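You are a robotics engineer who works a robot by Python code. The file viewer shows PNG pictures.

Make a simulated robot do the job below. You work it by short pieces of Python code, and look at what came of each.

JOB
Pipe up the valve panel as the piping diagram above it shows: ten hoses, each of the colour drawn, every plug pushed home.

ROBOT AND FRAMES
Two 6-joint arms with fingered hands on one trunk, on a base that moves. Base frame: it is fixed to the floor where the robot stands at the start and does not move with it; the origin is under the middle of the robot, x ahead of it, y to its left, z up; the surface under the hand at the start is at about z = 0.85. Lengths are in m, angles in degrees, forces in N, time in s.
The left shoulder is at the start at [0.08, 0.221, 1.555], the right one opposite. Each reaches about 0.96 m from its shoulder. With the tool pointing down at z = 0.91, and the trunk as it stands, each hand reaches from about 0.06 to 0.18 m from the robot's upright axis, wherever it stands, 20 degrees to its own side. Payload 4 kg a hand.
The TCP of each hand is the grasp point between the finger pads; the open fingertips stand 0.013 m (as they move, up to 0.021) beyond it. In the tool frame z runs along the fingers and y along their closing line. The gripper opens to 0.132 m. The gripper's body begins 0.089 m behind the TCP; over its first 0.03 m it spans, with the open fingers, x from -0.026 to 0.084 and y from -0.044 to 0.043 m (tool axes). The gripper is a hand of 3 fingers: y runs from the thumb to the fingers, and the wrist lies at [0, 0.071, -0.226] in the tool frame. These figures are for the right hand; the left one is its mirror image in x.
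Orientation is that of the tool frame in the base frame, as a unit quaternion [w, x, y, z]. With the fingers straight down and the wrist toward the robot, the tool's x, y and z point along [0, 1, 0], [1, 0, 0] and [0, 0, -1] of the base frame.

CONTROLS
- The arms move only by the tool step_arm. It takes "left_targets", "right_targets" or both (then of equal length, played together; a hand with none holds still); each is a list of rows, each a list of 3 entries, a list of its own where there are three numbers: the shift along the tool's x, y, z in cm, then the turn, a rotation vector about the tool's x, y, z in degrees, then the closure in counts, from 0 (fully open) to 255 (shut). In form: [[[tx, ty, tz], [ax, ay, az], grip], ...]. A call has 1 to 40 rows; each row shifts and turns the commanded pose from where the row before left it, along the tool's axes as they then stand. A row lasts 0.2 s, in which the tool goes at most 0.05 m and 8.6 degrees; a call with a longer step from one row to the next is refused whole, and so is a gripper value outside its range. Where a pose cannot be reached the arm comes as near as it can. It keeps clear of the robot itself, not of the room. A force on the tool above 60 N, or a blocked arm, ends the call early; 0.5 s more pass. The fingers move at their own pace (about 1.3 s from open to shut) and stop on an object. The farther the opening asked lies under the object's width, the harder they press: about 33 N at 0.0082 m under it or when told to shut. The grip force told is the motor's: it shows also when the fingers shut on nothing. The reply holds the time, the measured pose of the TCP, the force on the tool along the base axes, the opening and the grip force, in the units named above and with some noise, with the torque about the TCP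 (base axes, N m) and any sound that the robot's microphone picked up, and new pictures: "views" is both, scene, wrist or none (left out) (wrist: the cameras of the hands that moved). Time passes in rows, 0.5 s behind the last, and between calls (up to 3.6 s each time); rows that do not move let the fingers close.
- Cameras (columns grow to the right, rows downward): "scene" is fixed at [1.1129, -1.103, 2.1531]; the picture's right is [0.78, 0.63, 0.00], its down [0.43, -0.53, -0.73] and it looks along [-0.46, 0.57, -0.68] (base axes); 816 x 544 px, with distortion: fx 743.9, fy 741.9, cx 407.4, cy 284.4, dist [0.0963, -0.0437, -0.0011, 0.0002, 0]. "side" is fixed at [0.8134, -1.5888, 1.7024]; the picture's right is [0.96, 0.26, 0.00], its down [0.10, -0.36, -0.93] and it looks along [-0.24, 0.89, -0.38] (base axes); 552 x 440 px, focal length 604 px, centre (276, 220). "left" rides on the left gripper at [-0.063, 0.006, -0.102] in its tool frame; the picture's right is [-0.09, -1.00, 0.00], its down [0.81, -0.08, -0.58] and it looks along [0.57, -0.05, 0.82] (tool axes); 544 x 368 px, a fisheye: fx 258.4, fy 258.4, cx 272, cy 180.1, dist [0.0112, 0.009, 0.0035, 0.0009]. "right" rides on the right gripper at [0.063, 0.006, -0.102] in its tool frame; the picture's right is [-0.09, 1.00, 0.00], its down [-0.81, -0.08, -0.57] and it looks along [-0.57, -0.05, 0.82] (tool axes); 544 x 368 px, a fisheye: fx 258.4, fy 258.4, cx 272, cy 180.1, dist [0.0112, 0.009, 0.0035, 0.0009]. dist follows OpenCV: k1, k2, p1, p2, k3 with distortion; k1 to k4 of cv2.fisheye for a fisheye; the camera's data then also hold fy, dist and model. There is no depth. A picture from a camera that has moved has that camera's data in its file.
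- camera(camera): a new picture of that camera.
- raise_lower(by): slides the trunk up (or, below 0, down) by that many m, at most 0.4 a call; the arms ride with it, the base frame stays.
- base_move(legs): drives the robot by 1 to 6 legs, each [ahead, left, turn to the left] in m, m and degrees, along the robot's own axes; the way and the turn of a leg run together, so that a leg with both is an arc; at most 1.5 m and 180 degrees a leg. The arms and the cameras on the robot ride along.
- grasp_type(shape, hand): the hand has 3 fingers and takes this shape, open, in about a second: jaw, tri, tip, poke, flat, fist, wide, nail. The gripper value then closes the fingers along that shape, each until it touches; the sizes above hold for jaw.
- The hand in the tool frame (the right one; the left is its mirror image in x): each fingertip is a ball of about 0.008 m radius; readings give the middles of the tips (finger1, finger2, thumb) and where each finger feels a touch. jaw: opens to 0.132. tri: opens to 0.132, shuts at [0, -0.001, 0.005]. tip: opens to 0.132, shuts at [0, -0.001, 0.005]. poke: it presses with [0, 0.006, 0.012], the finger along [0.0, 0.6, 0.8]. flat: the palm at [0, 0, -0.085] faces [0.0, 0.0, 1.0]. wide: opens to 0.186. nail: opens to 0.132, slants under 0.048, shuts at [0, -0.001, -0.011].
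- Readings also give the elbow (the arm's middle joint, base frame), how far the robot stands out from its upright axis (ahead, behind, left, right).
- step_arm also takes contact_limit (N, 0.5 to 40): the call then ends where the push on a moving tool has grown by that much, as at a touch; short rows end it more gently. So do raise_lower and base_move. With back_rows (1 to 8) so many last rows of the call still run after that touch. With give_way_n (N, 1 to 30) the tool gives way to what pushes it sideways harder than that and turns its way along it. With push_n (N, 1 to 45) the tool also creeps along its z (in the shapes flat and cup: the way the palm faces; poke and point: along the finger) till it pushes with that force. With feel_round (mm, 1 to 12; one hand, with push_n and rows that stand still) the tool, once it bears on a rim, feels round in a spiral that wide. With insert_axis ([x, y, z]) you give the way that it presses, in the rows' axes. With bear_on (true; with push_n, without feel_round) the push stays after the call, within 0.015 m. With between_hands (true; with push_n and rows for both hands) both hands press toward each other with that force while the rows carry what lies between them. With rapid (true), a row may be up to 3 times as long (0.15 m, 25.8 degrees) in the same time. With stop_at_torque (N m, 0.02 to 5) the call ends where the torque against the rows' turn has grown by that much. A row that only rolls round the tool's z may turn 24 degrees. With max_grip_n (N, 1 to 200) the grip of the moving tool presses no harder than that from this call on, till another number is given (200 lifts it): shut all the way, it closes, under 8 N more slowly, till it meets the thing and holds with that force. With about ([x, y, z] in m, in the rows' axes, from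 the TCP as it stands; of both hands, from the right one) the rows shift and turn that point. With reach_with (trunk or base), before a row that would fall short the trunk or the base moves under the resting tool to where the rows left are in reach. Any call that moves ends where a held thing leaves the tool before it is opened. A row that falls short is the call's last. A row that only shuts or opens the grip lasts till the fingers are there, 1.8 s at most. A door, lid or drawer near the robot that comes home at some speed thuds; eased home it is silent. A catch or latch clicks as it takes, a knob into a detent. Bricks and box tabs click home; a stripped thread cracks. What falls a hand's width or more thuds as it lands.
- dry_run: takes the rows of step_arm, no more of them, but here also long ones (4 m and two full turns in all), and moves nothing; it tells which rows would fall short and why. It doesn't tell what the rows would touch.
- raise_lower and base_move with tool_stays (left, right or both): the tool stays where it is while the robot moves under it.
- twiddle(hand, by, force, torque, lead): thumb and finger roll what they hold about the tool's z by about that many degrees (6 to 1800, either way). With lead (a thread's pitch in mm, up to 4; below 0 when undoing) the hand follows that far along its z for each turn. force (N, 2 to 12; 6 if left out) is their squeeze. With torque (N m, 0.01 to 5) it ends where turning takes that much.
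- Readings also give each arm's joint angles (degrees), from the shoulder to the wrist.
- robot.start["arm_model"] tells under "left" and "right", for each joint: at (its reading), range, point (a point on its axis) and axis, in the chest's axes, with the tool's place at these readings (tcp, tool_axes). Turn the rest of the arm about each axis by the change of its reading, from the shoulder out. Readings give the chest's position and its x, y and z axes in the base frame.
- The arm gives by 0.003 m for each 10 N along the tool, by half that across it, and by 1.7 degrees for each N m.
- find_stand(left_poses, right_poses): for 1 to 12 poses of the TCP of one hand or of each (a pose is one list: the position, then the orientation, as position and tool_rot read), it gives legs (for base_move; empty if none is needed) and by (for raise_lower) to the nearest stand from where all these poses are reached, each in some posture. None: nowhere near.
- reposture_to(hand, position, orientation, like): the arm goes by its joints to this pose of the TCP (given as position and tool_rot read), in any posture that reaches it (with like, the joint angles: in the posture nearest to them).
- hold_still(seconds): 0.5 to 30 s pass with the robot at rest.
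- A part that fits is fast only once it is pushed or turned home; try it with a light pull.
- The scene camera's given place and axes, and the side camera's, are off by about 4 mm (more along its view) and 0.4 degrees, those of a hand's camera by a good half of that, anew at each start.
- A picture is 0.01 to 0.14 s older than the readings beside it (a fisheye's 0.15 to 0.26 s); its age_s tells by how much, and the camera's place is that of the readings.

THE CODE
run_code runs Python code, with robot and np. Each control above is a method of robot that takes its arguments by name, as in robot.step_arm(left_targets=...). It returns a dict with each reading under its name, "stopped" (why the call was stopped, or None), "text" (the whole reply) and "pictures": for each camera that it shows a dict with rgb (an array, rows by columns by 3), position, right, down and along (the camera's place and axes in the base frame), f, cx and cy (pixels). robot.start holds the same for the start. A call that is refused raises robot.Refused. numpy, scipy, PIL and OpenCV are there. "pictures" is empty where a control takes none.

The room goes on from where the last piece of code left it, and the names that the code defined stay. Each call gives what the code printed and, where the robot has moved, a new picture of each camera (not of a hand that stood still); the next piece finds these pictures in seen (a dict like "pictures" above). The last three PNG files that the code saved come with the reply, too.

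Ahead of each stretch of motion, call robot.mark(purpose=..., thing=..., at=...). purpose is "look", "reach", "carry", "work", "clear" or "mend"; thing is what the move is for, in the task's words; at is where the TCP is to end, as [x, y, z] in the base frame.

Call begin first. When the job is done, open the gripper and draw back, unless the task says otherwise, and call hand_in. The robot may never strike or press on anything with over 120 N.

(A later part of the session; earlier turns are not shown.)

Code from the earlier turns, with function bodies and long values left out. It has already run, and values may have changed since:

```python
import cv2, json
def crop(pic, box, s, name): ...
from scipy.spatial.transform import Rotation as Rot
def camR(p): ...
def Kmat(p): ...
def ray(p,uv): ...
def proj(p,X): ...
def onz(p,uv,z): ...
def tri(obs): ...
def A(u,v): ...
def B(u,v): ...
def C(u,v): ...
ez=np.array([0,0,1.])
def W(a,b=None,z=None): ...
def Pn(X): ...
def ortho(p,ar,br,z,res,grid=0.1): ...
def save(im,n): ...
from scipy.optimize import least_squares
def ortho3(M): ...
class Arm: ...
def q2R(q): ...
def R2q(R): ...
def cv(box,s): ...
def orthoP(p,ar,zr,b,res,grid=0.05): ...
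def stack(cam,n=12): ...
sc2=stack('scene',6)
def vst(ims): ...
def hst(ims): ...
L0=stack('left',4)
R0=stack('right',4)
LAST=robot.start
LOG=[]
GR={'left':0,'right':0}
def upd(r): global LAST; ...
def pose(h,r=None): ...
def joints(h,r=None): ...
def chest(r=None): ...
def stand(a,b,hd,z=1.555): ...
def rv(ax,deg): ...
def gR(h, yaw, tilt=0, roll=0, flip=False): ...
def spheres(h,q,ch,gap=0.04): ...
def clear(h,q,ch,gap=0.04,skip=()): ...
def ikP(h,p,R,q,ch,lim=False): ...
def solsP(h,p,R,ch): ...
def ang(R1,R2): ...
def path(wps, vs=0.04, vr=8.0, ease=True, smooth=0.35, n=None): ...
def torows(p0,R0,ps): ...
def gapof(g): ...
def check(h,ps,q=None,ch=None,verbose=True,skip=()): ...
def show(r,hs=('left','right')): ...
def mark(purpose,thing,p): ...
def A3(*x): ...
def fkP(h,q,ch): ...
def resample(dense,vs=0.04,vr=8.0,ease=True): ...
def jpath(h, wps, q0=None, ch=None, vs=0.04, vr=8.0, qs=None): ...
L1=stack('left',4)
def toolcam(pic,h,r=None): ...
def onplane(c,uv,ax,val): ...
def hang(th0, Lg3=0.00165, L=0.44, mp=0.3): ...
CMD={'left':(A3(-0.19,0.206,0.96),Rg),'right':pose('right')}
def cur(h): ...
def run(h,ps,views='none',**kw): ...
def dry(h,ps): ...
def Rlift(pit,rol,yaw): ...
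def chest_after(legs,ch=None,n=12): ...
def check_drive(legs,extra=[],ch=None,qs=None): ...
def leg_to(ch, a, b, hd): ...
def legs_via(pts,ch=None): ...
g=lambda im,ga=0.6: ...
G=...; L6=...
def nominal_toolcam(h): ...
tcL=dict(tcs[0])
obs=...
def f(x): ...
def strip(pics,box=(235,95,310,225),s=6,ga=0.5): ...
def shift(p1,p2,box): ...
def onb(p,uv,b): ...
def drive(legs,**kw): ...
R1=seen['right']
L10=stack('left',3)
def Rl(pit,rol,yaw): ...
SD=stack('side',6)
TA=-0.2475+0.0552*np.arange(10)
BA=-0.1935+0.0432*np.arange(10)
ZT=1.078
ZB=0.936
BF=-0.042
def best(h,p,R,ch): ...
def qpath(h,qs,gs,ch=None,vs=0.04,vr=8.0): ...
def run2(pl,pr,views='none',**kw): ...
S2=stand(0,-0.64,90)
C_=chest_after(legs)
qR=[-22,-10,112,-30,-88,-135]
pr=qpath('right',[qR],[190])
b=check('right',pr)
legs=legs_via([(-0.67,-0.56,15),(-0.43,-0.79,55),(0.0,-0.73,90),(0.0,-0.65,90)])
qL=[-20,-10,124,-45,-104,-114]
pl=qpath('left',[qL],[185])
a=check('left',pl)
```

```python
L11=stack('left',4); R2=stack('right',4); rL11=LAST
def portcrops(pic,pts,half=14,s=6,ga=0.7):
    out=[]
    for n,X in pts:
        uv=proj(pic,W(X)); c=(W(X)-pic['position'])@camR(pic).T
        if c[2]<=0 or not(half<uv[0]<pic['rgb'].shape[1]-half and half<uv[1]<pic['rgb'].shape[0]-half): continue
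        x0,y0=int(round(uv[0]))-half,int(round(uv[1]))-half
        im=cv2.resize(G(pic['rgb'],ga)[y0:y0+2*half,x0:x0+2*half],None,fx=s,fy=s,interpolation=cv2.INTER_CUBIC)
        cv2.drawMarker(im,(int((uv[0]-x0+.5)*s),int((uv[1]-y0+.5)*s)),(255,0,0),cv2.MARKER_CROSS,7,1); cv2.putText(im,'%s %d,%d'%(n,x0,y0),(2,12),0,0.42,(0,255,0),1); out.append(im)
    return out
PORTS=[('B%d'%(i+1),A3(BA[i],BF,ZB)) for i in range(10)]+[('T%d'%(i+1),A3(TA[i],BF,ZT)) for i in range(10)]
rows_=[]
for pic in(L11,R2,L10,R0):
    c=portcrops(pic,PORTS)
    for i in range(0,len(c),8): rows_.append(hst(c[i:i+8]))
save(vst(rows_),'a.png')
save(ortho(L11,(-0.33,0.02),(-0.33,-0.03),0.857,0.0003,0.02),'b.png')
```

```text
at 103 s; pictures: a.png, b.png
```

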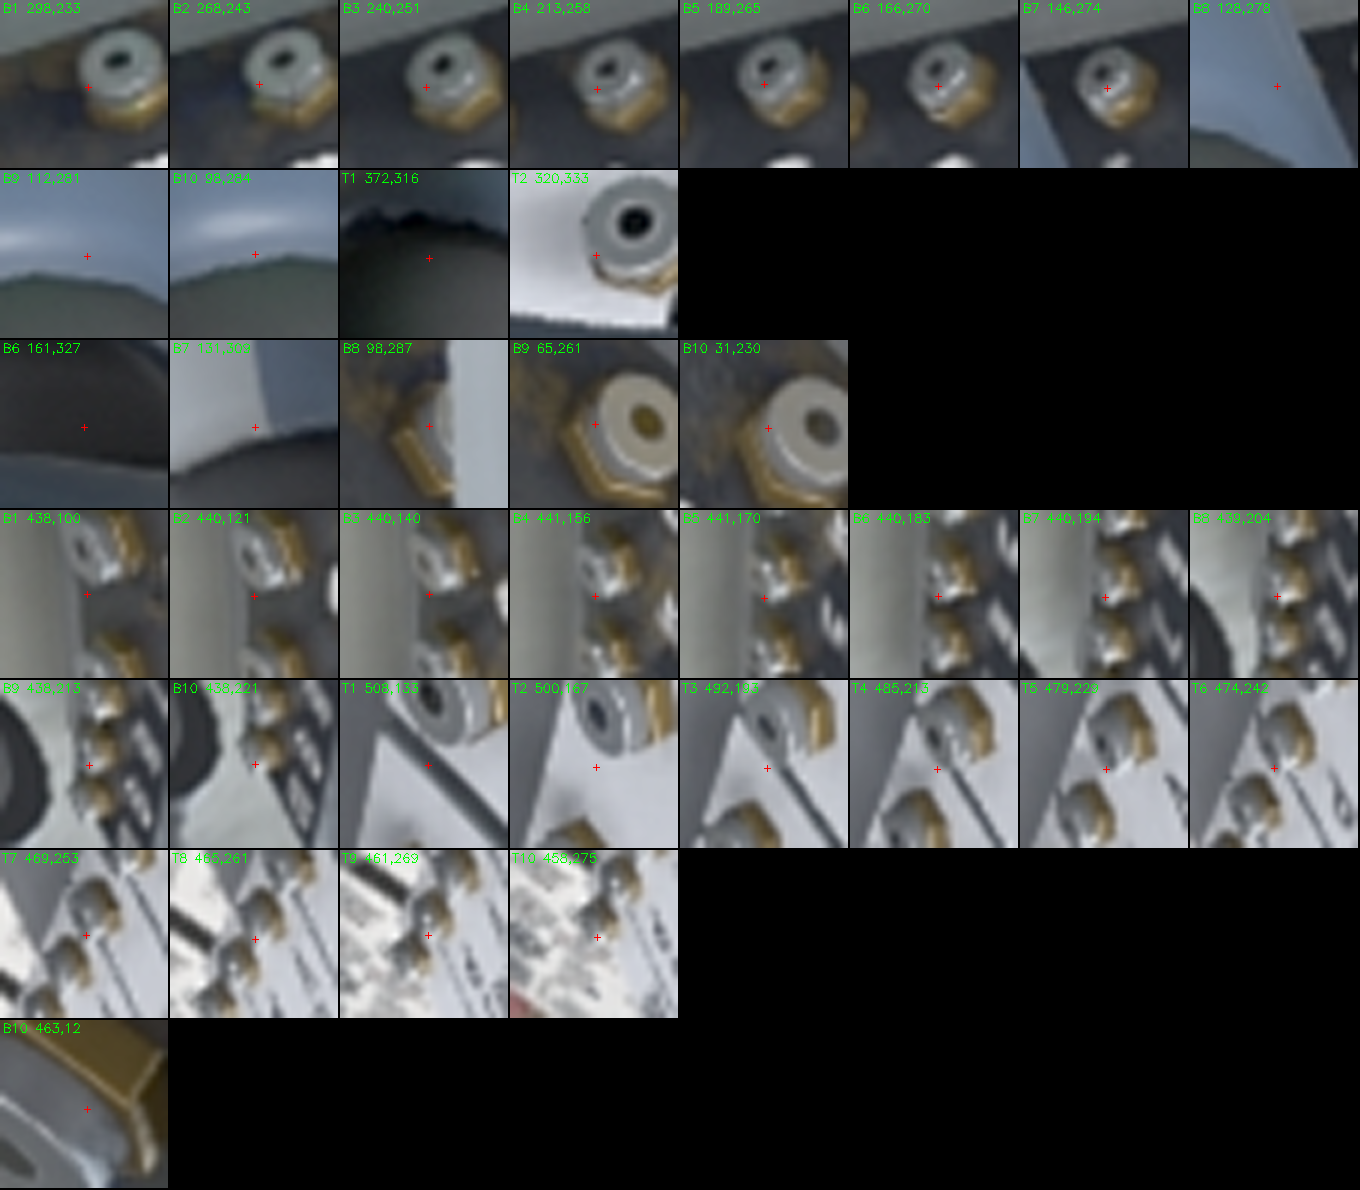

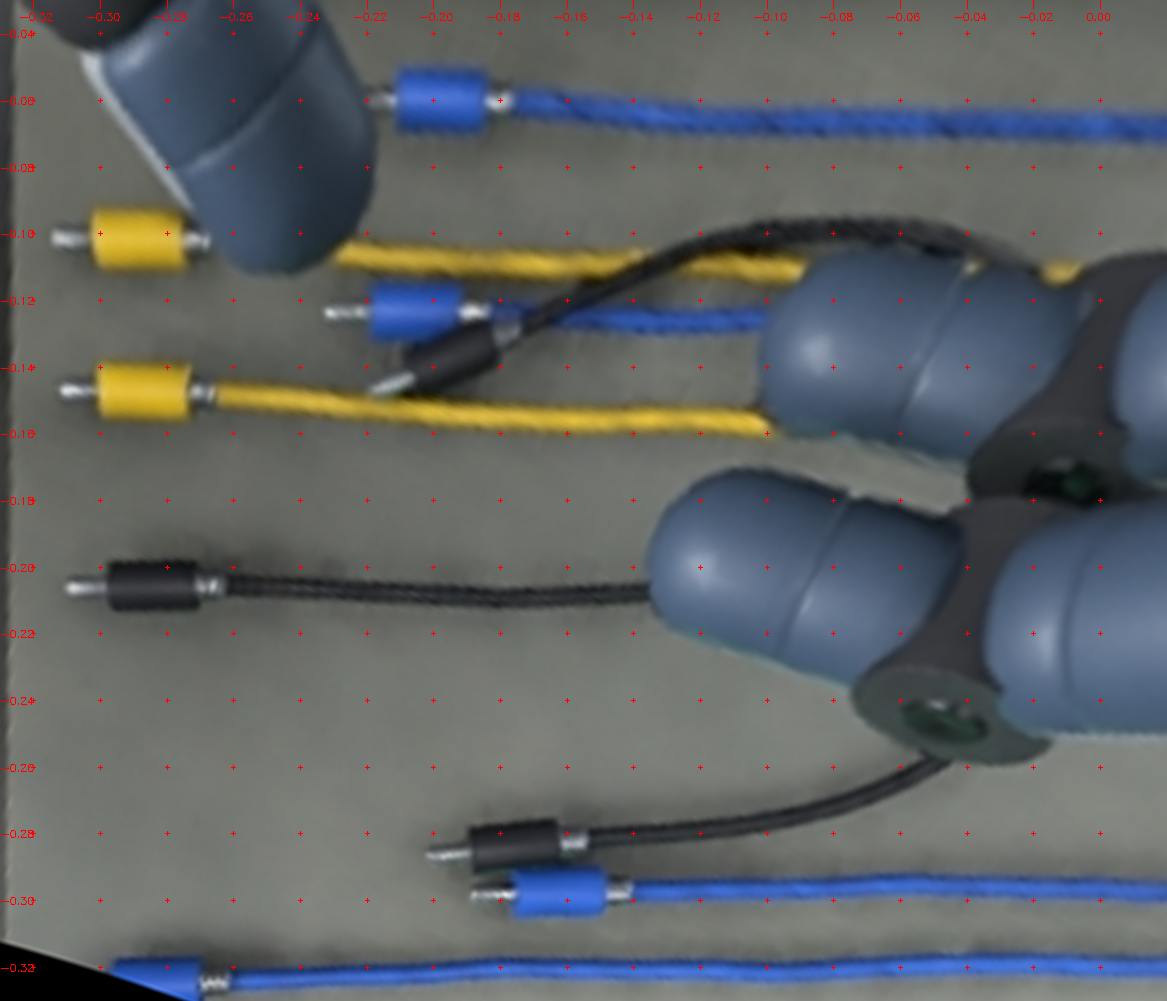

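```python
def t6(o,u,v): return (o[0]+(u+.5)/6-.5,o[1]+(v+.5)/6-.5)
OBS=[] # (pic, camname, port, uv)
for n,o,u,v in[('B1',(298,233),117,60),('B2',(268,243),113,60),('B3',(240,251),101,64),('B4',(213,258),96,69),('B5',(189,265),90,64),('B6',(166,270),86,68),('B7',(146,274),81,73),('T2',(320,333),124,52)]: OBS.append((L11,'left',n,t6(o,u,v)))
for n,o,u,v in[('B9',(65,261),137,83),('B10',(31,230),141,88)]: OBS.append((R2,'right',n,t6(o,u,v)))
for n,o,u,v in[('B1',(438,100),81,39),('B2',(440,121),78,47),('B3',(440,140),84,53),('B4',(441,156),80,62),('T1',(506,135),91,20),('T2',(500,167),86,34),('T3',(492,193),87,47),('T4',(485,213),82,56),('T5',(479,229),81,65)]: OBS.append((L10,'left',n,t6(o,u,v)))
OBS.append((R0,'right','B10',(462.85,33.55)))
for i,(u,v) in enumerate([(130,177),(242,176),(352,176),(462,177),(572,178),(683,179),(793,179),(902,180),(1012,180),(1125,181)]): OBS.append((SD,'side','T%d'%(i+1),proj(SD,W(-0.32+u*0.0005,-0.031,1.16-v*0.0005))))
for i,(u,v) in enumerate([(234,457),(320,458),(406,458),(494,459),(581,460),(668,461),(755,462),(842,463),(930,464),(1017,465)]): OBS.append((SD,'side','B%d'%(i+1),proj(SD,W(-0.32+u*0.0005,-0.031,1.16-v*0.0005))))
save(vst([hst([cv2.resize(G(R2['rgb'],0.8)[110:220,180:380],None,fx=6,fy=6,interpolation=cv2.INTER_CUBIC)]),cv2.resize(G(L11['rgb'],0.8)[115:225,170:370],None,fx=6,fy=6,interpolation=cv2.INTER_CUBIC)]),'a.png')
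print(LAST['right_fingertips'],LAST['left_fingertips'])
for l in LOG[-2:]: print(l['right_fingertips'],l['left_fingertips'])
save(hst([ortho(R2,(0.14,0.36),(-0.34,-0.03),0.857,0.0003,0.02),ortho(R0,(0.14,0.36),(-0.34,-0.03),0.857,0.0003,0.02)]),'b.png')
save(hst([ortho(L10,(-0.33,-0.13),(-0.34,-0.03),0.857,0.0003,0.02),ortho(R1,(-0.33,-0.13),(-0.38,-0.07),0.857,0.0003,0.02)]),'c.png')
```

```text
[[0.0121, 0.0244, 0.0065], [-0.012, 0.0245, 0.006], [0.0004, -0.0254, 0.0043]] [[-0.0116, 0.0266, -0.0104], [0.0116, 0.0258, -0.012], [0.0, -0.0268, -0.0118]]
[[0.0121, 0.0244, 0.0065], [-0.012, 0.0245, 0.006], [0.0004, -0.0254, 0.0043]] [[-0.0116, 0.0266, -0.0104], [0.0116, 0.0258, -0.012], [0.0, -0.0268, -0.0118]]
[[0.0121, 0.0244, 0.0065], [-0.012, 0.0245, 0.006], [0.0004, -0.0254, 0.0043]] [[-0.0116, 0.0266, -0.0104], [0.0116, 0.0258, -0.012], [0.0, -0.0268, -0.0118]]
at 103 s; pictures: a.png, b.png, c.png
```

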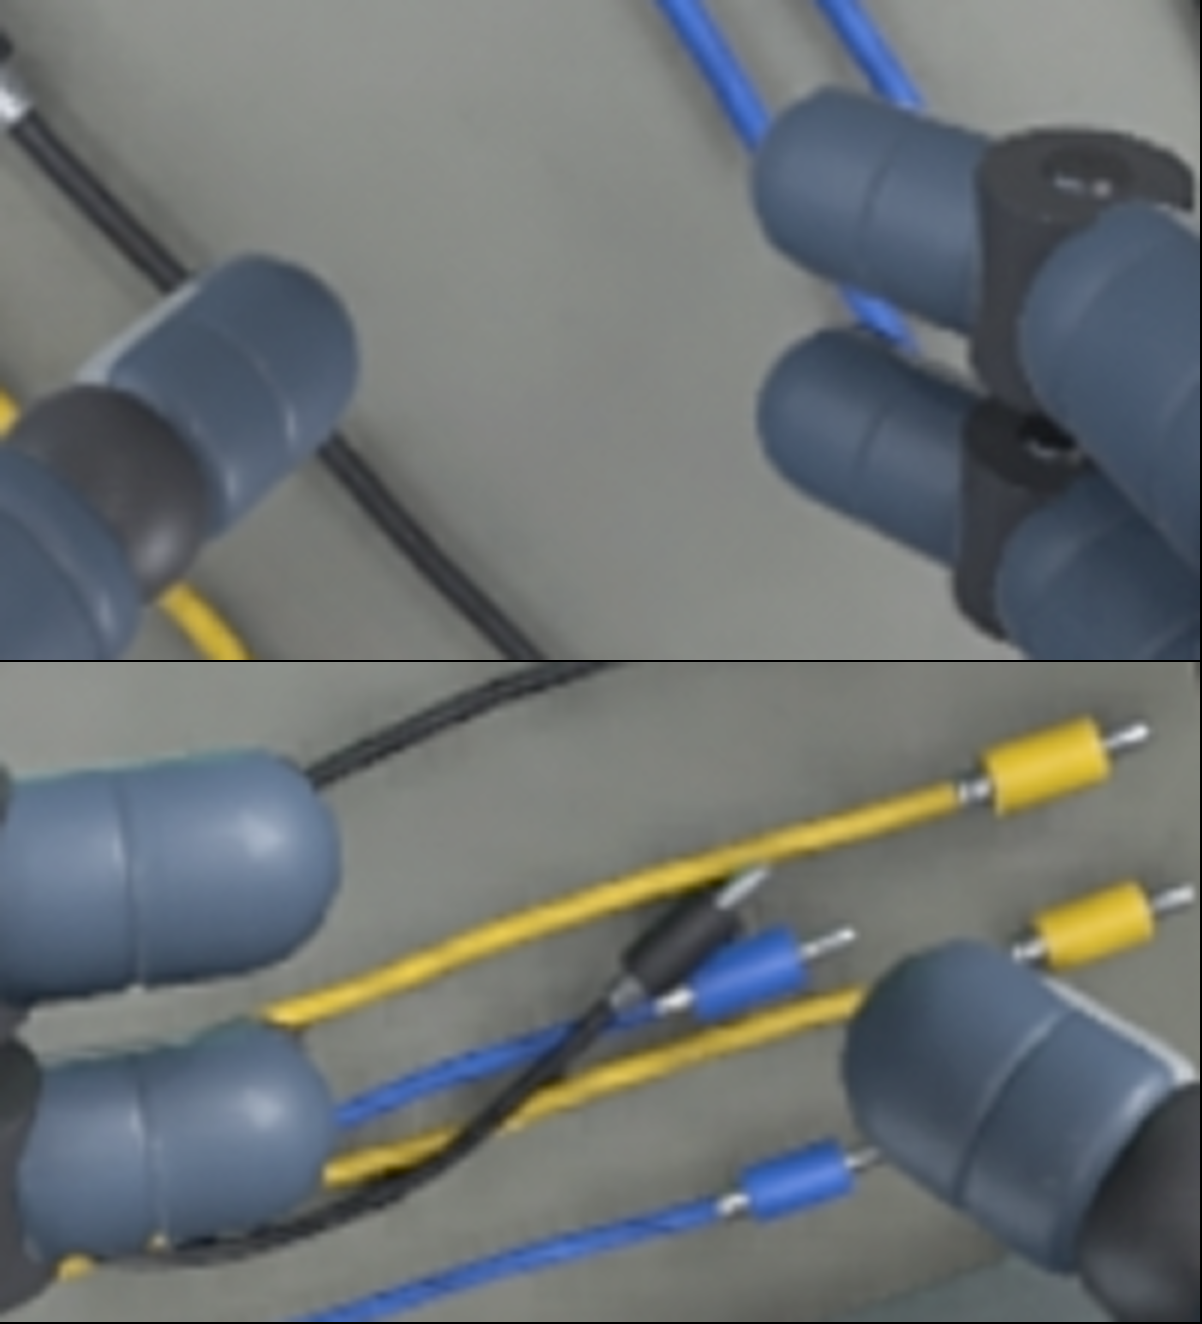

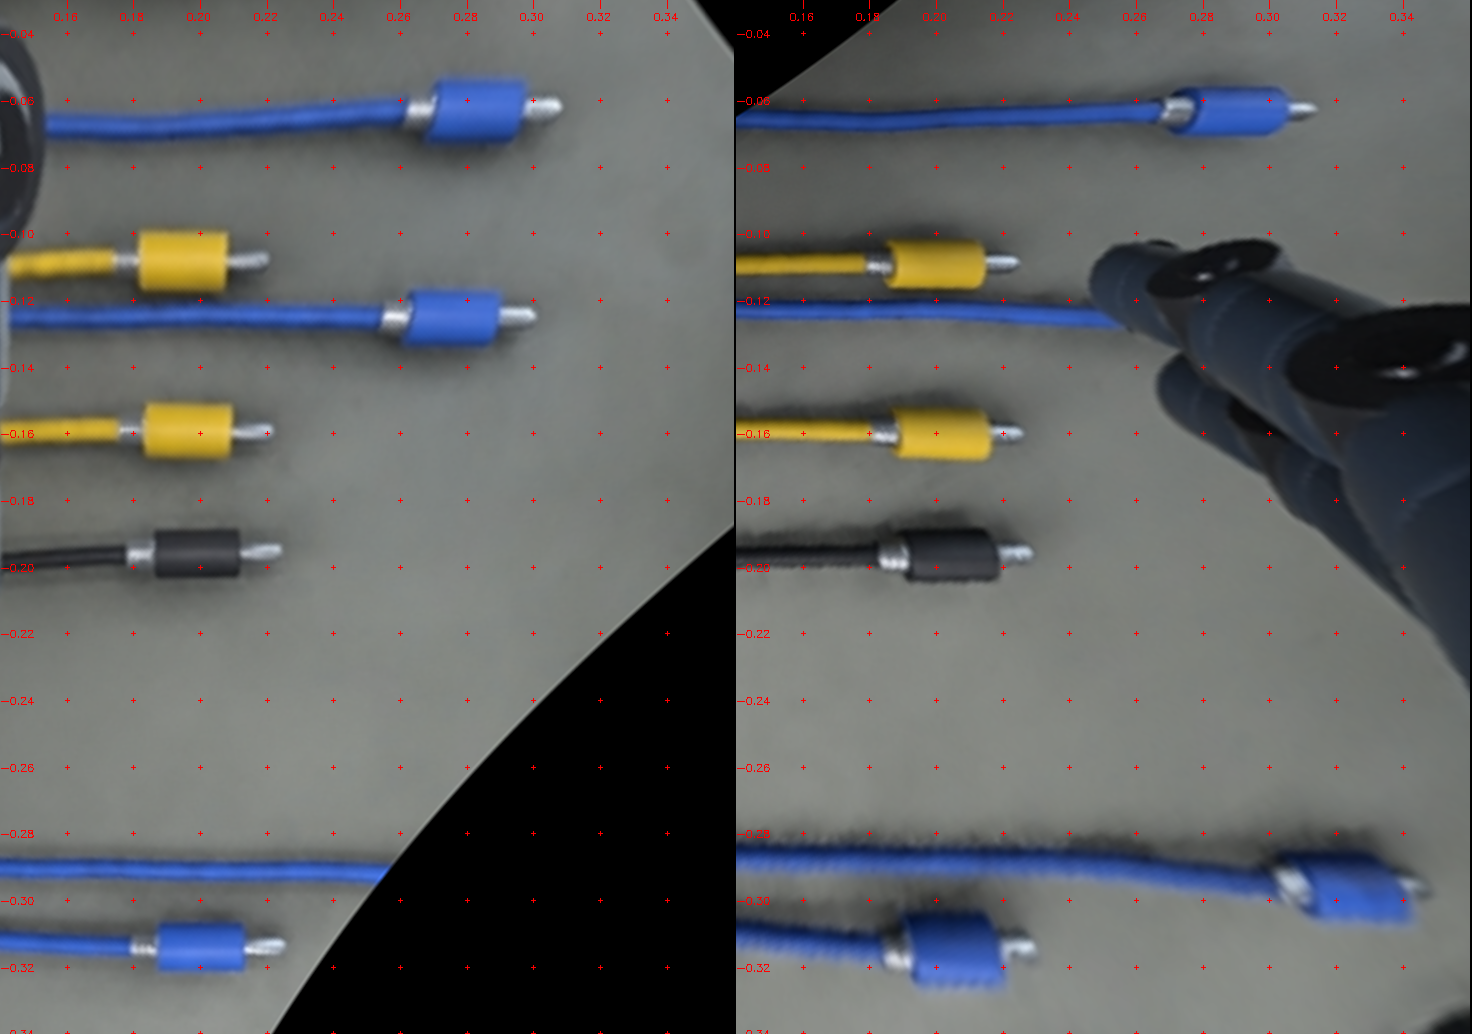

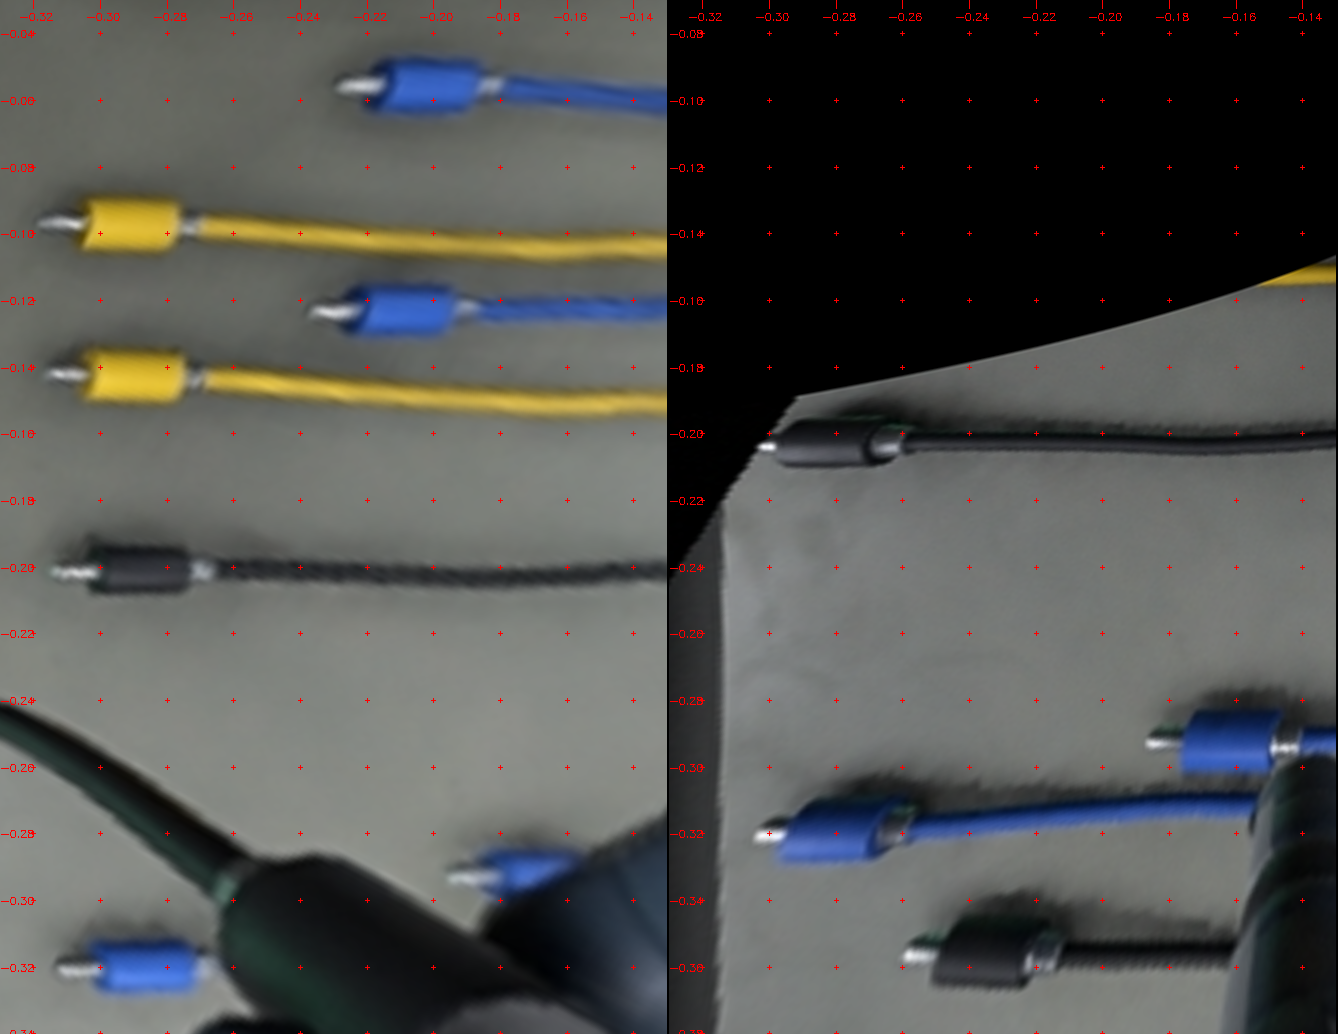

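```python
def op(pic,a0,b0,u,v,res=0.0003): return proj(pic,W(a0+u*res,b0-v*res,0.857))
POBS=[]
for n,u,v in[('L1r',478,111),('L2r',183,261),('L3r',452,318),('L4r',188,431),('L5r',197,553),('L9r',201,947)]: POBS.append((R2,'right',n,op(R2,0.14,-0.03,u,v)))
for n,u,v in[('L1r',496,111),('L2r',200,264),('L4r',205,434),('L5r',214,555),('L9r',218,951)]: POBS.append((R0,'right',n,op(R0,0.14,-0.03,u,v)))
for n,u,v in[('L1l',423,87),('L2l',131,225),('L4l',134,376),('L5l',139,570),('L9l',146,967)]: POBS.append((L10,'left',n,op(L10,-0.33,-0.03,u,v)))
for n,u,v in[('L5l',160,443),('L9l',164,832)]: POBS.append((R1,'right',n,op(R1,-0.33,-0.07,u,v)))
for n,u,v in[('L1l',441,100),('L2l',139,239),('L4l',145,391),('L5l',154,587)]: POBS.append((L11,'left',n,op(L11,-0.33,-0.03,u,v)))
POBS.append((L0,'left','Y',proj(L0,W(-0.1975,0.2063,0.857)))); POBS.append((L1,'left','Y',proj(L1,W(-0.2003,0.204,0.857))))
POBS.append((L1,'left','Kb',proj(L1,W(-0.2057,0.2504,0.857)))); POBS.append((L6,'left','Kb',proj(L6,W(-0.2055,0.2525,0.857))))
for n,u,v in[('L1r',926,708),('L2r',798,773),('L3r',913,800),('L4r',800,848),('L5r',802,902),('L9r',800,1075),('L1l',227,699),('L2l',96,757),('L4l',96,824),('L5l',104,907),('L9l',104,1076)]: POBS.append((SD,'side',n,proj(SD,W(-0.36+u*0.0007,-(v-631)*0.0007,0.856))))
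for n,u,v in[('L1r',916,86),('L2r',788,153),('L3r',905,177),('L4r',789,228),('L5r',797,281),('L9r',798,455),('L1l',211,83),('L2l',84,143),('L4l',87,208),('L5l',94,292),('L9l',95,463)]: POBS.append((sc2,'scene',n,proj(sc2,W(-0.36+u*0.0007,-v*0.0007,0.856))))
FOBS=[('left',X,uv) for X,uv in obs]
for X,u,v in[([-0.012,0.0266,-0.0104],232,195),([0.012,0.0258,-0.012],235,468),([0,-0.0268,-0.0118],955,395)]: FOBS.append(('left',X,t6((170,115),u,v)))
for X,u,v in[([0.012,0.0244,0.006],848,185),([-0.012,0.0245,0.0056],843,415),([0,-0.0254,0.0043],262,352)]: FOBS.append(('right',X,t6((180,110),u,v)))
TC={'left':tcL}
tr=[toolcam(R2,'right',rL11),toolcam(R0,'right',robot.start),toolcam(R1,'right',LOG[[l['clock'] for l in LOG].index(59.5)])]
tcR=dict(tr[0]); tcR['position']=A3(0.063,0.006,-0.102); tcR['right'],tcR['down'],tcR['along']=ortho3(np.mean([camR(t) for t in tr],0)); TC['right']=tcR; print([t['position'] for t in tr])
def adj(p,x):
    c=dict(p); M=camR(p); c['position']=p['position']+x[:3]@M
    c['right'],c['down'],c['along']=Rot.from_rotvec(x[3:6]).as_matrix().T@M; return c
CN=['left','right','side','scene']
def bundle():
    pics=[]; 
    for o in OBS+POBS:
        if o[1] in('left','right') and not any(o[0] is p for p in pics): pics.append(o[0])
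    pn=sorted(set(o[2] for o in POBS)); x0p={n:np.mean([Pn(onz(o[0],o[3],0.857))[:2] for o in POBS if o[2]==n],0) for n in pn}
    N=24+6*len(pics)+2*len(pn)+9
    def unpack(x):
        cam={c:x[6*i:6*i+6] for i,c in enumerate(CN)}; v=x[24:24+6*len(pics)].reshape(-1,6); pp=x[24+6*len(pics):-9].reshape(-1,2); g=x[-9:]
        def port(n):
            i=int(n[1:])-5.5
            a=(g[0]+(0.0552+g[2])*i) if n[0]=='T' else (g[0]+g[1]+(0.0432+g[3])*i)
            return A3(a,BF0+g[4]+g[5]*a+(g[8] if n[0]=='T' else 0),(1.078+g[6]) if n[0]=='T' else 0.936+g[7])
        return cam,v,pp,g,port
    def f(x):
        cam,v,pp,g,port=unpack(x); r=[]; cache={}
        def C_(p,c):
            if id(p) not in cache:
                k=[i for i,q in enumerate(pics) if q is p]; cache[id(p)]=adj(p,cam[c]+(v[k[0]] if k else 0))
            return cache[id(p)]
        for p,c,n,uv in OBS: r+=list((proj(C_(p,c),W(port(n)))-uv)/0.5)
        for p,c,n,uv in POBS: r+=list((proj(C_(p,c),W(np.r_[x0p[n]+pp[pn.index(n)],0.857]))-uv)/0.7)
        for c,X,uv in FOBS: r+=list((proj(adj(TC[c],cam[c]),X)-uv)/1.5)
        for c in CN: r+=list(cam[c]/(np.r_[[0.0025]*3,[0.0045]*3] if c in('left','right') else np.r_[0.004,0.004,0.008,[0.007]*3]))
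        r+=list((v/np.r_[[0.001]*3,[0.0015]*3]).ravel()); r+=[g[1]/0.002,g[8]/0.001]
        return np.array(r)
    s=least_squares(f,np.zeros(N),x_scale=1e-3,loss='soft_l1',f_scale=2); cam,v,pp,g,port=unpack(s.x)
    sg=np.sqrt(np.diag(np.linalg.inv(s.jac.T@s.jac)))
    print('rms',np.sqrt(np.mean(s.fun**2)),'max',np.abs(s.fun).max()); print({c:np.round(cam[c]*1000,1) for c in CN}); print('g',g*1000,'+-',sg[-9:]*1000); print(np.round(v*1000,1))
    return cam,port,{n:x0p[n]+pp[i] for i,n in enumerate(pn)}
BF0=-0.042
CAM,port,PL=bundle(); print(PL); print([(n,port(n)) for n in('B1','B10','T1','T10')])
```

```text
[array([ 0.062 ,  0.0048, -0.1015]), array([ 0.0632,  0.0051, -0.1018]), array([ 0.0649,  0.0044, -0.1018])]
rms 0.6317970520825685 max 3.521859362733494
{'left': array([ 1.6,  1.5, -0.5, -0.4,  2.4,  0.4]), 'right': array([-0.2, -1.6, -5.4, -0.3, -1.1, -0.3]), 'side': array([-0.6,  4.7, -7.1,  2.5, -4. , -5.1]), 'scene': array([ 1. ,  0.3, -0.6, -2.9,  2.6,  4.2])}
g [-4.9143 -0.3993  0.6501  0.8452 -0.2055 -8.6156 -3.8861 -2.6172  0.2141] +- [1.0351 0.649  0.1985 0.1231 0.883  2.844  0.687  0.5365 0.5157]
[[ 0.7  0.8  2.8  0.2  2.   0.5]
 [-0.3 -0.2 -0.3  0.1 -0.2  0.1]
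 [-1.5 -0.5 -0.  -0.2 -1.5 -0.5]
 [-0.3  0.4 -0.8  0.  -0.5  0.2]
 [ 0.3  0.7  0.9 -0.5  0.5 -0.3]
 [-0.6 -0.2  0.4  0.  -0.4 -0.1]
 [ 0.3 -0.1 -0.2  0.   0.1  0.1]
 [-0.8 -0.4 -0.1  0.1 -0.3 -0. ]]
{'Kb': array([-0.2046,  0.2535]), 'L1l': array([-0.2011, -0.0557]), 'L1r': array([ 0.2894, -0.0597]), 'L2l': array([-0.2905, -0.0974]), 'L2r': array([ 0.1991, -0.1061]), 'L3r': array([ 0.2809, -0.1239]), 'L4l': array([-0.2891, -0.143 ]), 'L4r': array([ 0.2005, -0.1583]), 'L5l': array([-0.2866, -0.2014]), 'L5r': array([ 0.2034, -0.1955]), 'L9l': array([-0.2855, -0.3203]), 'L9r': array([ 0.2044, -0.3165]), 'Y': array([-0.1993,  0.2063])}
[('B1', array([-0.2035, -0.0405,  0.9334])), ('B10', array([ 0.1929, -0.0439,  0.9334])), ('T1', array([-0.2562, -0.0398,  1.0741])), ('T10', array([ 0.2464, -0.0441,  1.0741]))]
at 103 s; pictures: none, as the robot has not moved
```

```python
def cal(p,c): return adj(p,CAM[c])
def look(c,n=3): return cal(stack(c,n),c)
PORT={('%s%d'%(t,i)):port('%s%d'%(t,i)) for t in'BT' for i in range(1,11)}
def plugpts(c,d,n=24):
    d=d/np.linalg.norm(d); u=np.cross(d,ez if abs(d[2])<0.9 else A3(1,0,0));u/=np.linalg.norm(u);v=np.cross(d,u); th=np.linspace(0,2*np.pi,n,endpoint=False)
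    ring=lambda s,r:c+s*d+r*(np.cos(th)[:,None]*u+np.sin(th)[:,None]*v)
    return dict(front=ring(0.013,0.007),rear=ring(-0.013,0.007),pin0=ring(0.013,0.0025),pin1=ring(0.023,0.0025),tip=ring(0.026,0.0018),fer=ring(-0.021,0.0037))
def hullscore(img,pts,dl=0.9,mask=None):
    H=cv2.convexHull(pts.astype(np.float32))[:,0].astype(float); H2=np.roll(H,-1,0); L=np.linalg.norm(H2-H,axis=1); s=np.r_[0,np.cumsum(L)]
    t=np.linspace(0,s[-1],120,endpoint=False); i=np.clip(np.searchsorted(s,t,'right')-1,0,len(H)-1); e=(H2-H)[i]/np.maximum(L[i],1e-9)[:,None]
    P=H[i]+e*(t-s[i])[:,None]; N=np.c_[e[:,1],-e[:,0]]
    from scipy.ndimage import map_coordinates
    sm=lambda Q:np.array([map_coordinates(img[...,k],[Q[:,1],Q[:,0]],order=1,mode='nearest') for k in range(3)]).T
    return np.sqrt(np.linalg.norm(sm(P+dl*N)-sm(P-dl*N),axis=1)).mean()
def dirv(yaw,pit=0): y,p=np.radians([yaw,pit]); return A3(np.cos(y)*np.cos(p),np.sin(y)*np.cos(p),np.sin(p))
def fitplug(pic,a,b,yaw,z=0.857,rng=0.004,pit=0):
    from scipy.optimize import minimize
    img=G(pic['rgb'],0.7).astype(float)
    def sc_(x,dl):
        P=plugpts(A3(a+x[0]/1000,b+x[1]/1000,z),dirv(yaw+x[2],pit))
        return -hullscore(img,proj(pic,W(np.vstack([P['front'],P['rear']]))),dl)-0.35*hullscore(img,proj(pic,W(np.vstack([P['pin0'],P['pin1'],P['tip']]))),dl)
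    g=np.arange(-rng*1000,rng*1000+.1,1.0); x=min(([i,j,k] for i in g for j in g for k in(-6,0,6)),key=lambda x:sc_(x,1.8))
    s=minimize(sc_,x,args=(1.1,),method='Nelder-Mead',options=dict(initial_simplex=np.vstack([x,x+np.diag([.7,.7,3])]),xatol=.03,fatol=1e-3))
    return A3(a+s.x[0]/1000,b+s.x[1]/1000,z),yaw+s.x[2]
def overlay(pic,items,center,half=45,s=7,ga=0.7,tool=False,marks=()):
    F=(lambda X:X) if tool else W
    uv=proj(pic,F(center)); H,Wd=pic['rgb'].shape[:2]; x0=int(np.clip(uv[0]-half,0,Wd-2*half));y0=int(np.clip(uv[1]-half,0,H-2*half))
    im=cv2.resize(G(pic['rgb'],ga)[y0:y0+2*half,x0:x0+2*half],None,fx=s,fy=s,interpolation=cv2.INTER_CUBIC)
    T=lambda X:((proj(pic,F(X))-[x0,y0]+.5)*s-.5)
    for c,d in items:
        for k,v in plugpts(c,d).items():
            for q in T(v): cv2.circle(im,(int(round(q[0])),int(round(q[1]))),1,(255,0,0),-1)
    for X in marks:
        q=T(X); cv2.drawMarker(im,(int(round(q[0])),int(round(q[1]))),(0,255,0),cv2.MARKER_CROSS,11,1)
    cv2.putText(im,'%d,%d x%d'%(x0,y0,s),(3,13),0,0.45,(0,255,0),1)
    return im
Lc=cal(L11,'left'); cK,yK=fitplug(Lc,-0.198,-0.136,205); c3,y3=fitplug(Lc,-0.208,-0.121,180); print(cK,yK,c3,y3)
save(hst([overlay(Lc,[(cK,dirv(yK)),(c3,dirv(y3))],cK,30,10),ortho(Lc,(-0.27,-0.1),(-0.22,-0.07),0.853,0.00025,0.01)]),'a.png')
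def fingerpose(h,fm,yaw,roll,half,tilt=0):
    R=gR(h,yaw,tilt,roll); return fm-R@A3(0,half,0.0055),R
p1,R1r=fingerpose('right',A3(-0.15,-0.138,0.885),180,-20,0.0245); print(p1,R1r.T)
pr=jpath('right',[cur('right'),(A3(-0.03,-0.17,0.96),gR('right',190,0,-15),190),(p1,R1r,190)]); k=check('right',pr)
pl=qpath('left',[[22,-14,116,-42,-100,-112]],[185]); kl=check('left',pl); print(pl[-1][0])
```

```text
[-0.1965 -0.1349  0.857 ] 203.7381295512315 [-0.2077 -0.1183  0.857 ] 186.83590362737988
[-0.15   -0.1169  0.8985] [[ 1.     -0.      0.    ]
 [-0.     -0.9397 -0.342 ]
 [ 0.      0.342  -0.9397]]
right n 13 ikerr 0.0000 margin 28.9@0 [ -23.  -10.  112.  -30.  -86. -135.] maxstep 12 clear 0.041 finger-botports@12 end [-50.  18.  57. -63. -48. -97.]
left n 8 ikerr 0.0000 margin 11.7@0 [ -17.  -10.  123.  -45. -103. -114.] maxstep 7 clear 0.182 hand-topblk@0 end [  22.  -14.  116.  -42. -100. -112.]
[-0.4014 -0.3525  0.9955]
at 103 s; pictures: a.png
```

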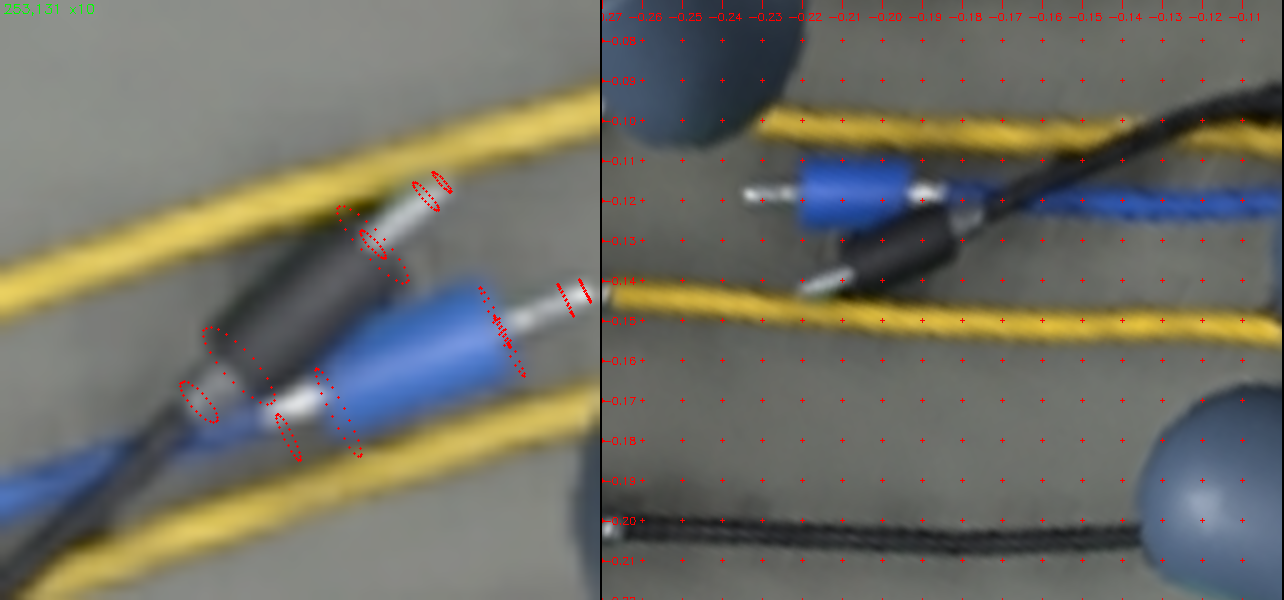

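```python
p1,R1r=fingerpose('right',A3(-0.148,-0.136,0.875),180,-20,0.0245)
pr=jpath('right',[cur('right'),(A3(-0.03,-0.17,0.96),gR('right',190,0,-15),190),(p1,R1r,190)]); k=check('right',pr)
mark('mend','black hose lying across the others',p1)
r=run2(pl,pr); show(r)
Rr=look('right'); 
def tips(h,r=None):
    r=r or LAST; p,R=pose(h,r); return p+np.array(r[h+'_fingertips'])@R.T
print(tips('right'))
save(ortho(Rr,(-0.30,-0.08),(-0.23,-0.04),0.853,0.0002,0.01),'a.png')
```

```text
right n 13 ikerr 0.0000 margin 28.9@0 [ -23.  -10.  112.  -30.  -86. -135.] maxstep 12 clear 0.040 finger-botports@12 end [-49.  18.  54. -64. -47. -94.]
left p [-0.4003 -0.3501  0.9957] F [0.2148 1.3281 1.1   ] M [0.0228 0.0385 0.01  ] gap 0.0358 gf 0.0 q [  22.1  -14.7  116.8  -41.9  -99.9 -112. ]
right p [-0.1492 -0.1111  0.8881] F [ 0.0785 -0.3063  0.7   ] M [-0.0163  0.0252  0.02  ] gap 0.0325 gf 0.0 q [-49.8  18.3  54.8 -64.7 -47.7 -94. ]
t 106.0 chest [-0.0076 -0.6364  1.5547] {'stopped': None, "left joints allow a turn about the tool's z of": [60.0, -20.0], "right joints allow a turn about the tool's z of": [70.0, -40.0]}
[[-0.1371 -0.1318  0.8736]
 [-0.1612 -0.1321  0.874 ]
 [-0.1488 -0.0858  0.8928]]
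at 106 s; pictures: scene, right, left, side, a.png
```

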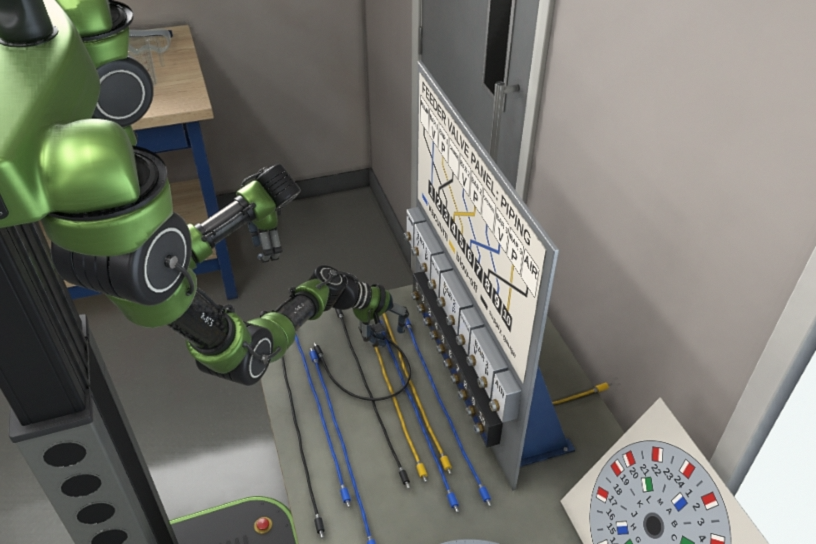

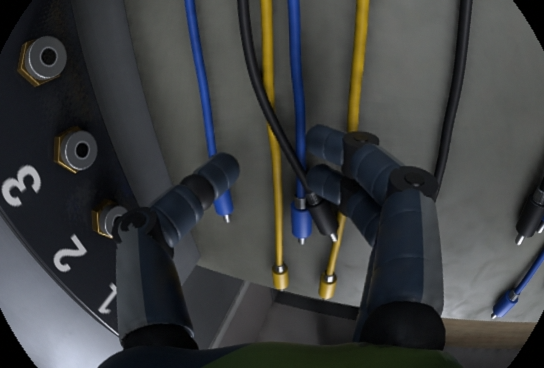

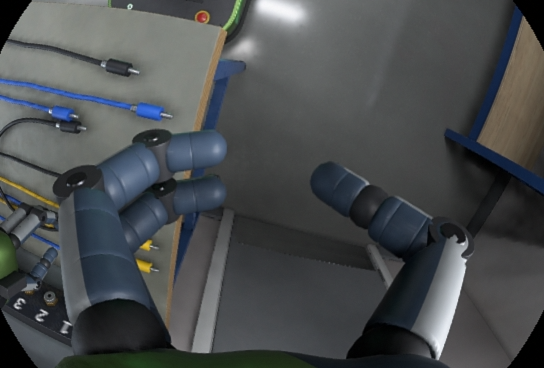

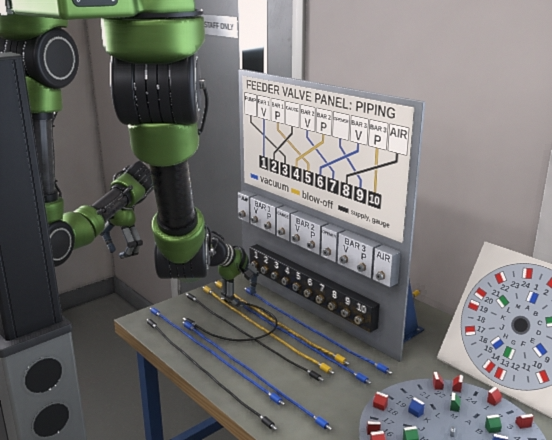

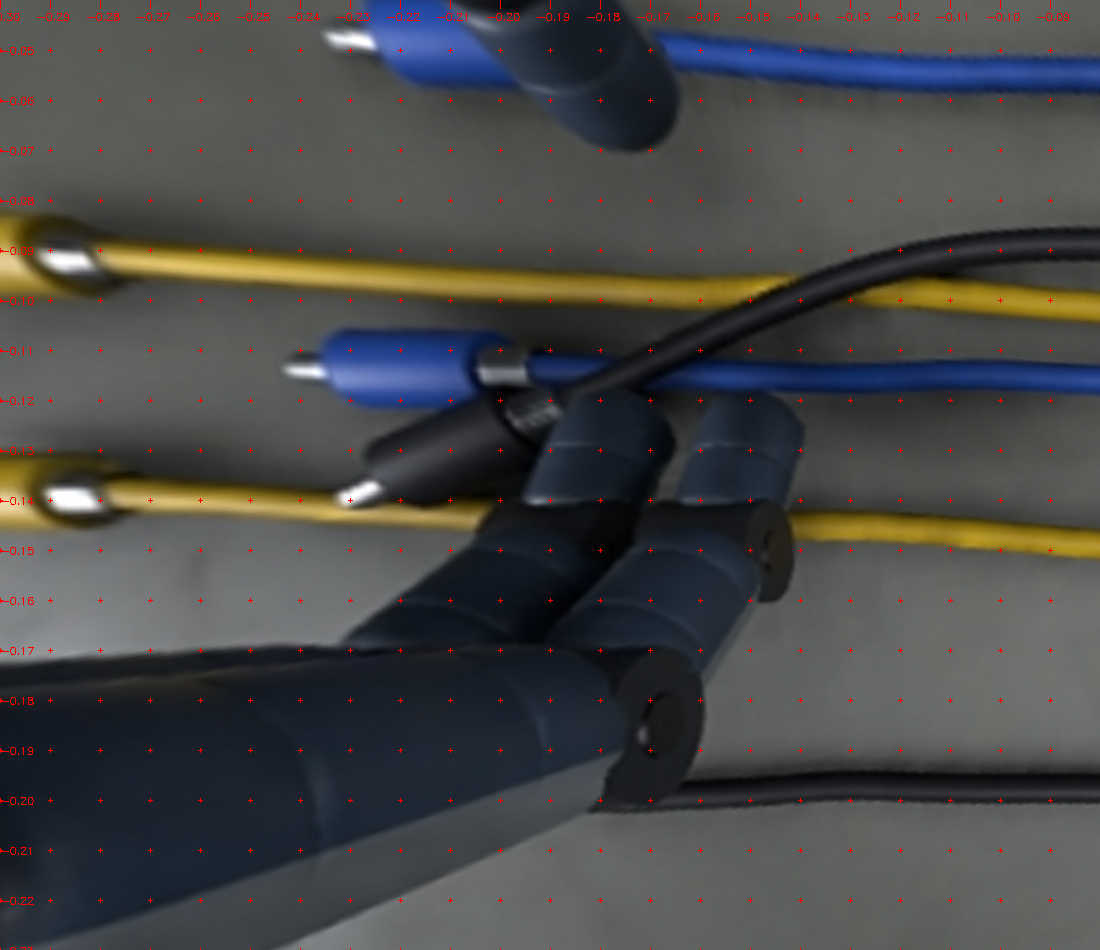

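```python
for l in LOG[-3:]: print(l['robot x, y, heading'],l['chest position'])
CMD['right']=(pose('right')[0],R1r)
p,_=fingerpose('right',A3(-0.149,-0.131,0.864),180,-20,0.0245)
r=run('right',path([cur('right'),(p,R1r,190)],vs=0.008))
r=run('right',path([cur('right'),(p-A3(0,0,0.011),R1r,190)],vs=0.002,ease=False),contact_limit=2.5); show(r,['right']); T=tips('right'); print(T)
z0=T[:2,2].mean()+0.0008; print('z0',z0)
def thumbpose(h,t,yaw,roll,half):
    R=gR(h,yaw,0,roll); return t-R@A3(0,-half,0.0045),R
if r['stopped'] and 0.853<z0<0.863:
    CMD['right']=(pose('right')[0],R1r)
    w=[cur('right'),fingerpose('right',A3(-0.151,-0.137,z0),181,-20,0.0245)+(190,),fingerpose('right',A3(-0.163,-0.160,z0),190,-20,0.0245)+(190,),fingerpose('right',A3(-0.1936,-0.167,z0),204,-19,0.0245)+(190,)]
    ps=path(w,vs=0.01,vr=5); k=check('right',ps)
    r=run('right',ps); show(r,['right']); print(tips('right'))
    Rr=look('right'); save(ortho(Rr,(-0.30,-0.08),(-0.23,-0.04),0.857,0.0002,0.01),'a.png')
```

```text
[-0.1968, -0.1232, -36.2] [-0.194, -0.1235, 1.5555]
[0.1792, -0.7265, 57.8] [0.1766, -0.7265, 1.5557]
[0.1793, -0.7264, 57.8] [0.1779, -0.7228, 1.5547]
right p [-0.1498 -0.1085  0.8712] F [-0.2167  0.3362  0.3   ] M [-0.0054  0.0084 -0.02  ] gap 0.0335 gf 0.1 q [-49.7  20.   49.6 -67.6 -46.1 -89.6]
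t 108.8 chest [-0.0077 -0.6358  1.5547] {'stopped': "stopped in row 6 (right hand): the force on the tool changed by as much as was asked; the commanded pose now lies on the row's line, as far along as the tool got", "right joints allow a turn about the tool's z of": [50.0, -40.0], 'stopped in row 6 (right hand)': "the force on the tool changed by as much as was asked; the commanded pose now lies on the row's line, as far along as the tool got"}
[[-0.1384 -0.1301  0.8582]
 [-0.162  -0.1306  0.8578]
 [-0.1494 -0.0831  0.8758]]
z0 0.858802895360684
right n 10 ikerr 0.0000 margin 47.1@0 [-49.  20.  49. -68. -45. -90.] maxstep 3 clear 0.041 finger-botports@0 end [ -51.   16.   55.  -58.  -28. -110.]
right p [-0.2008 -0.1505  0.8735] F [0.7677 1.2086 1.9   ] M [-0.0667 -0.0073  0.07  ] gap 0.0337 gf 0.1 q [ -51.8   15.6   56.6  -57.9  -29.1 -110.2]
t 111.3 chest [-0.0072 -0.6366  1.5547] {'stopped': None, "right joints allow a turn about the tool's z of": [90.0, -10.0]}
[[-0.1815 -0.1659  0.8609]
 [-0.2036 -0.1739  0.8604]
 [-0.2107 -0.1271  0.8778]]
at 111 s; pictures: scene, right, side, a.png
```

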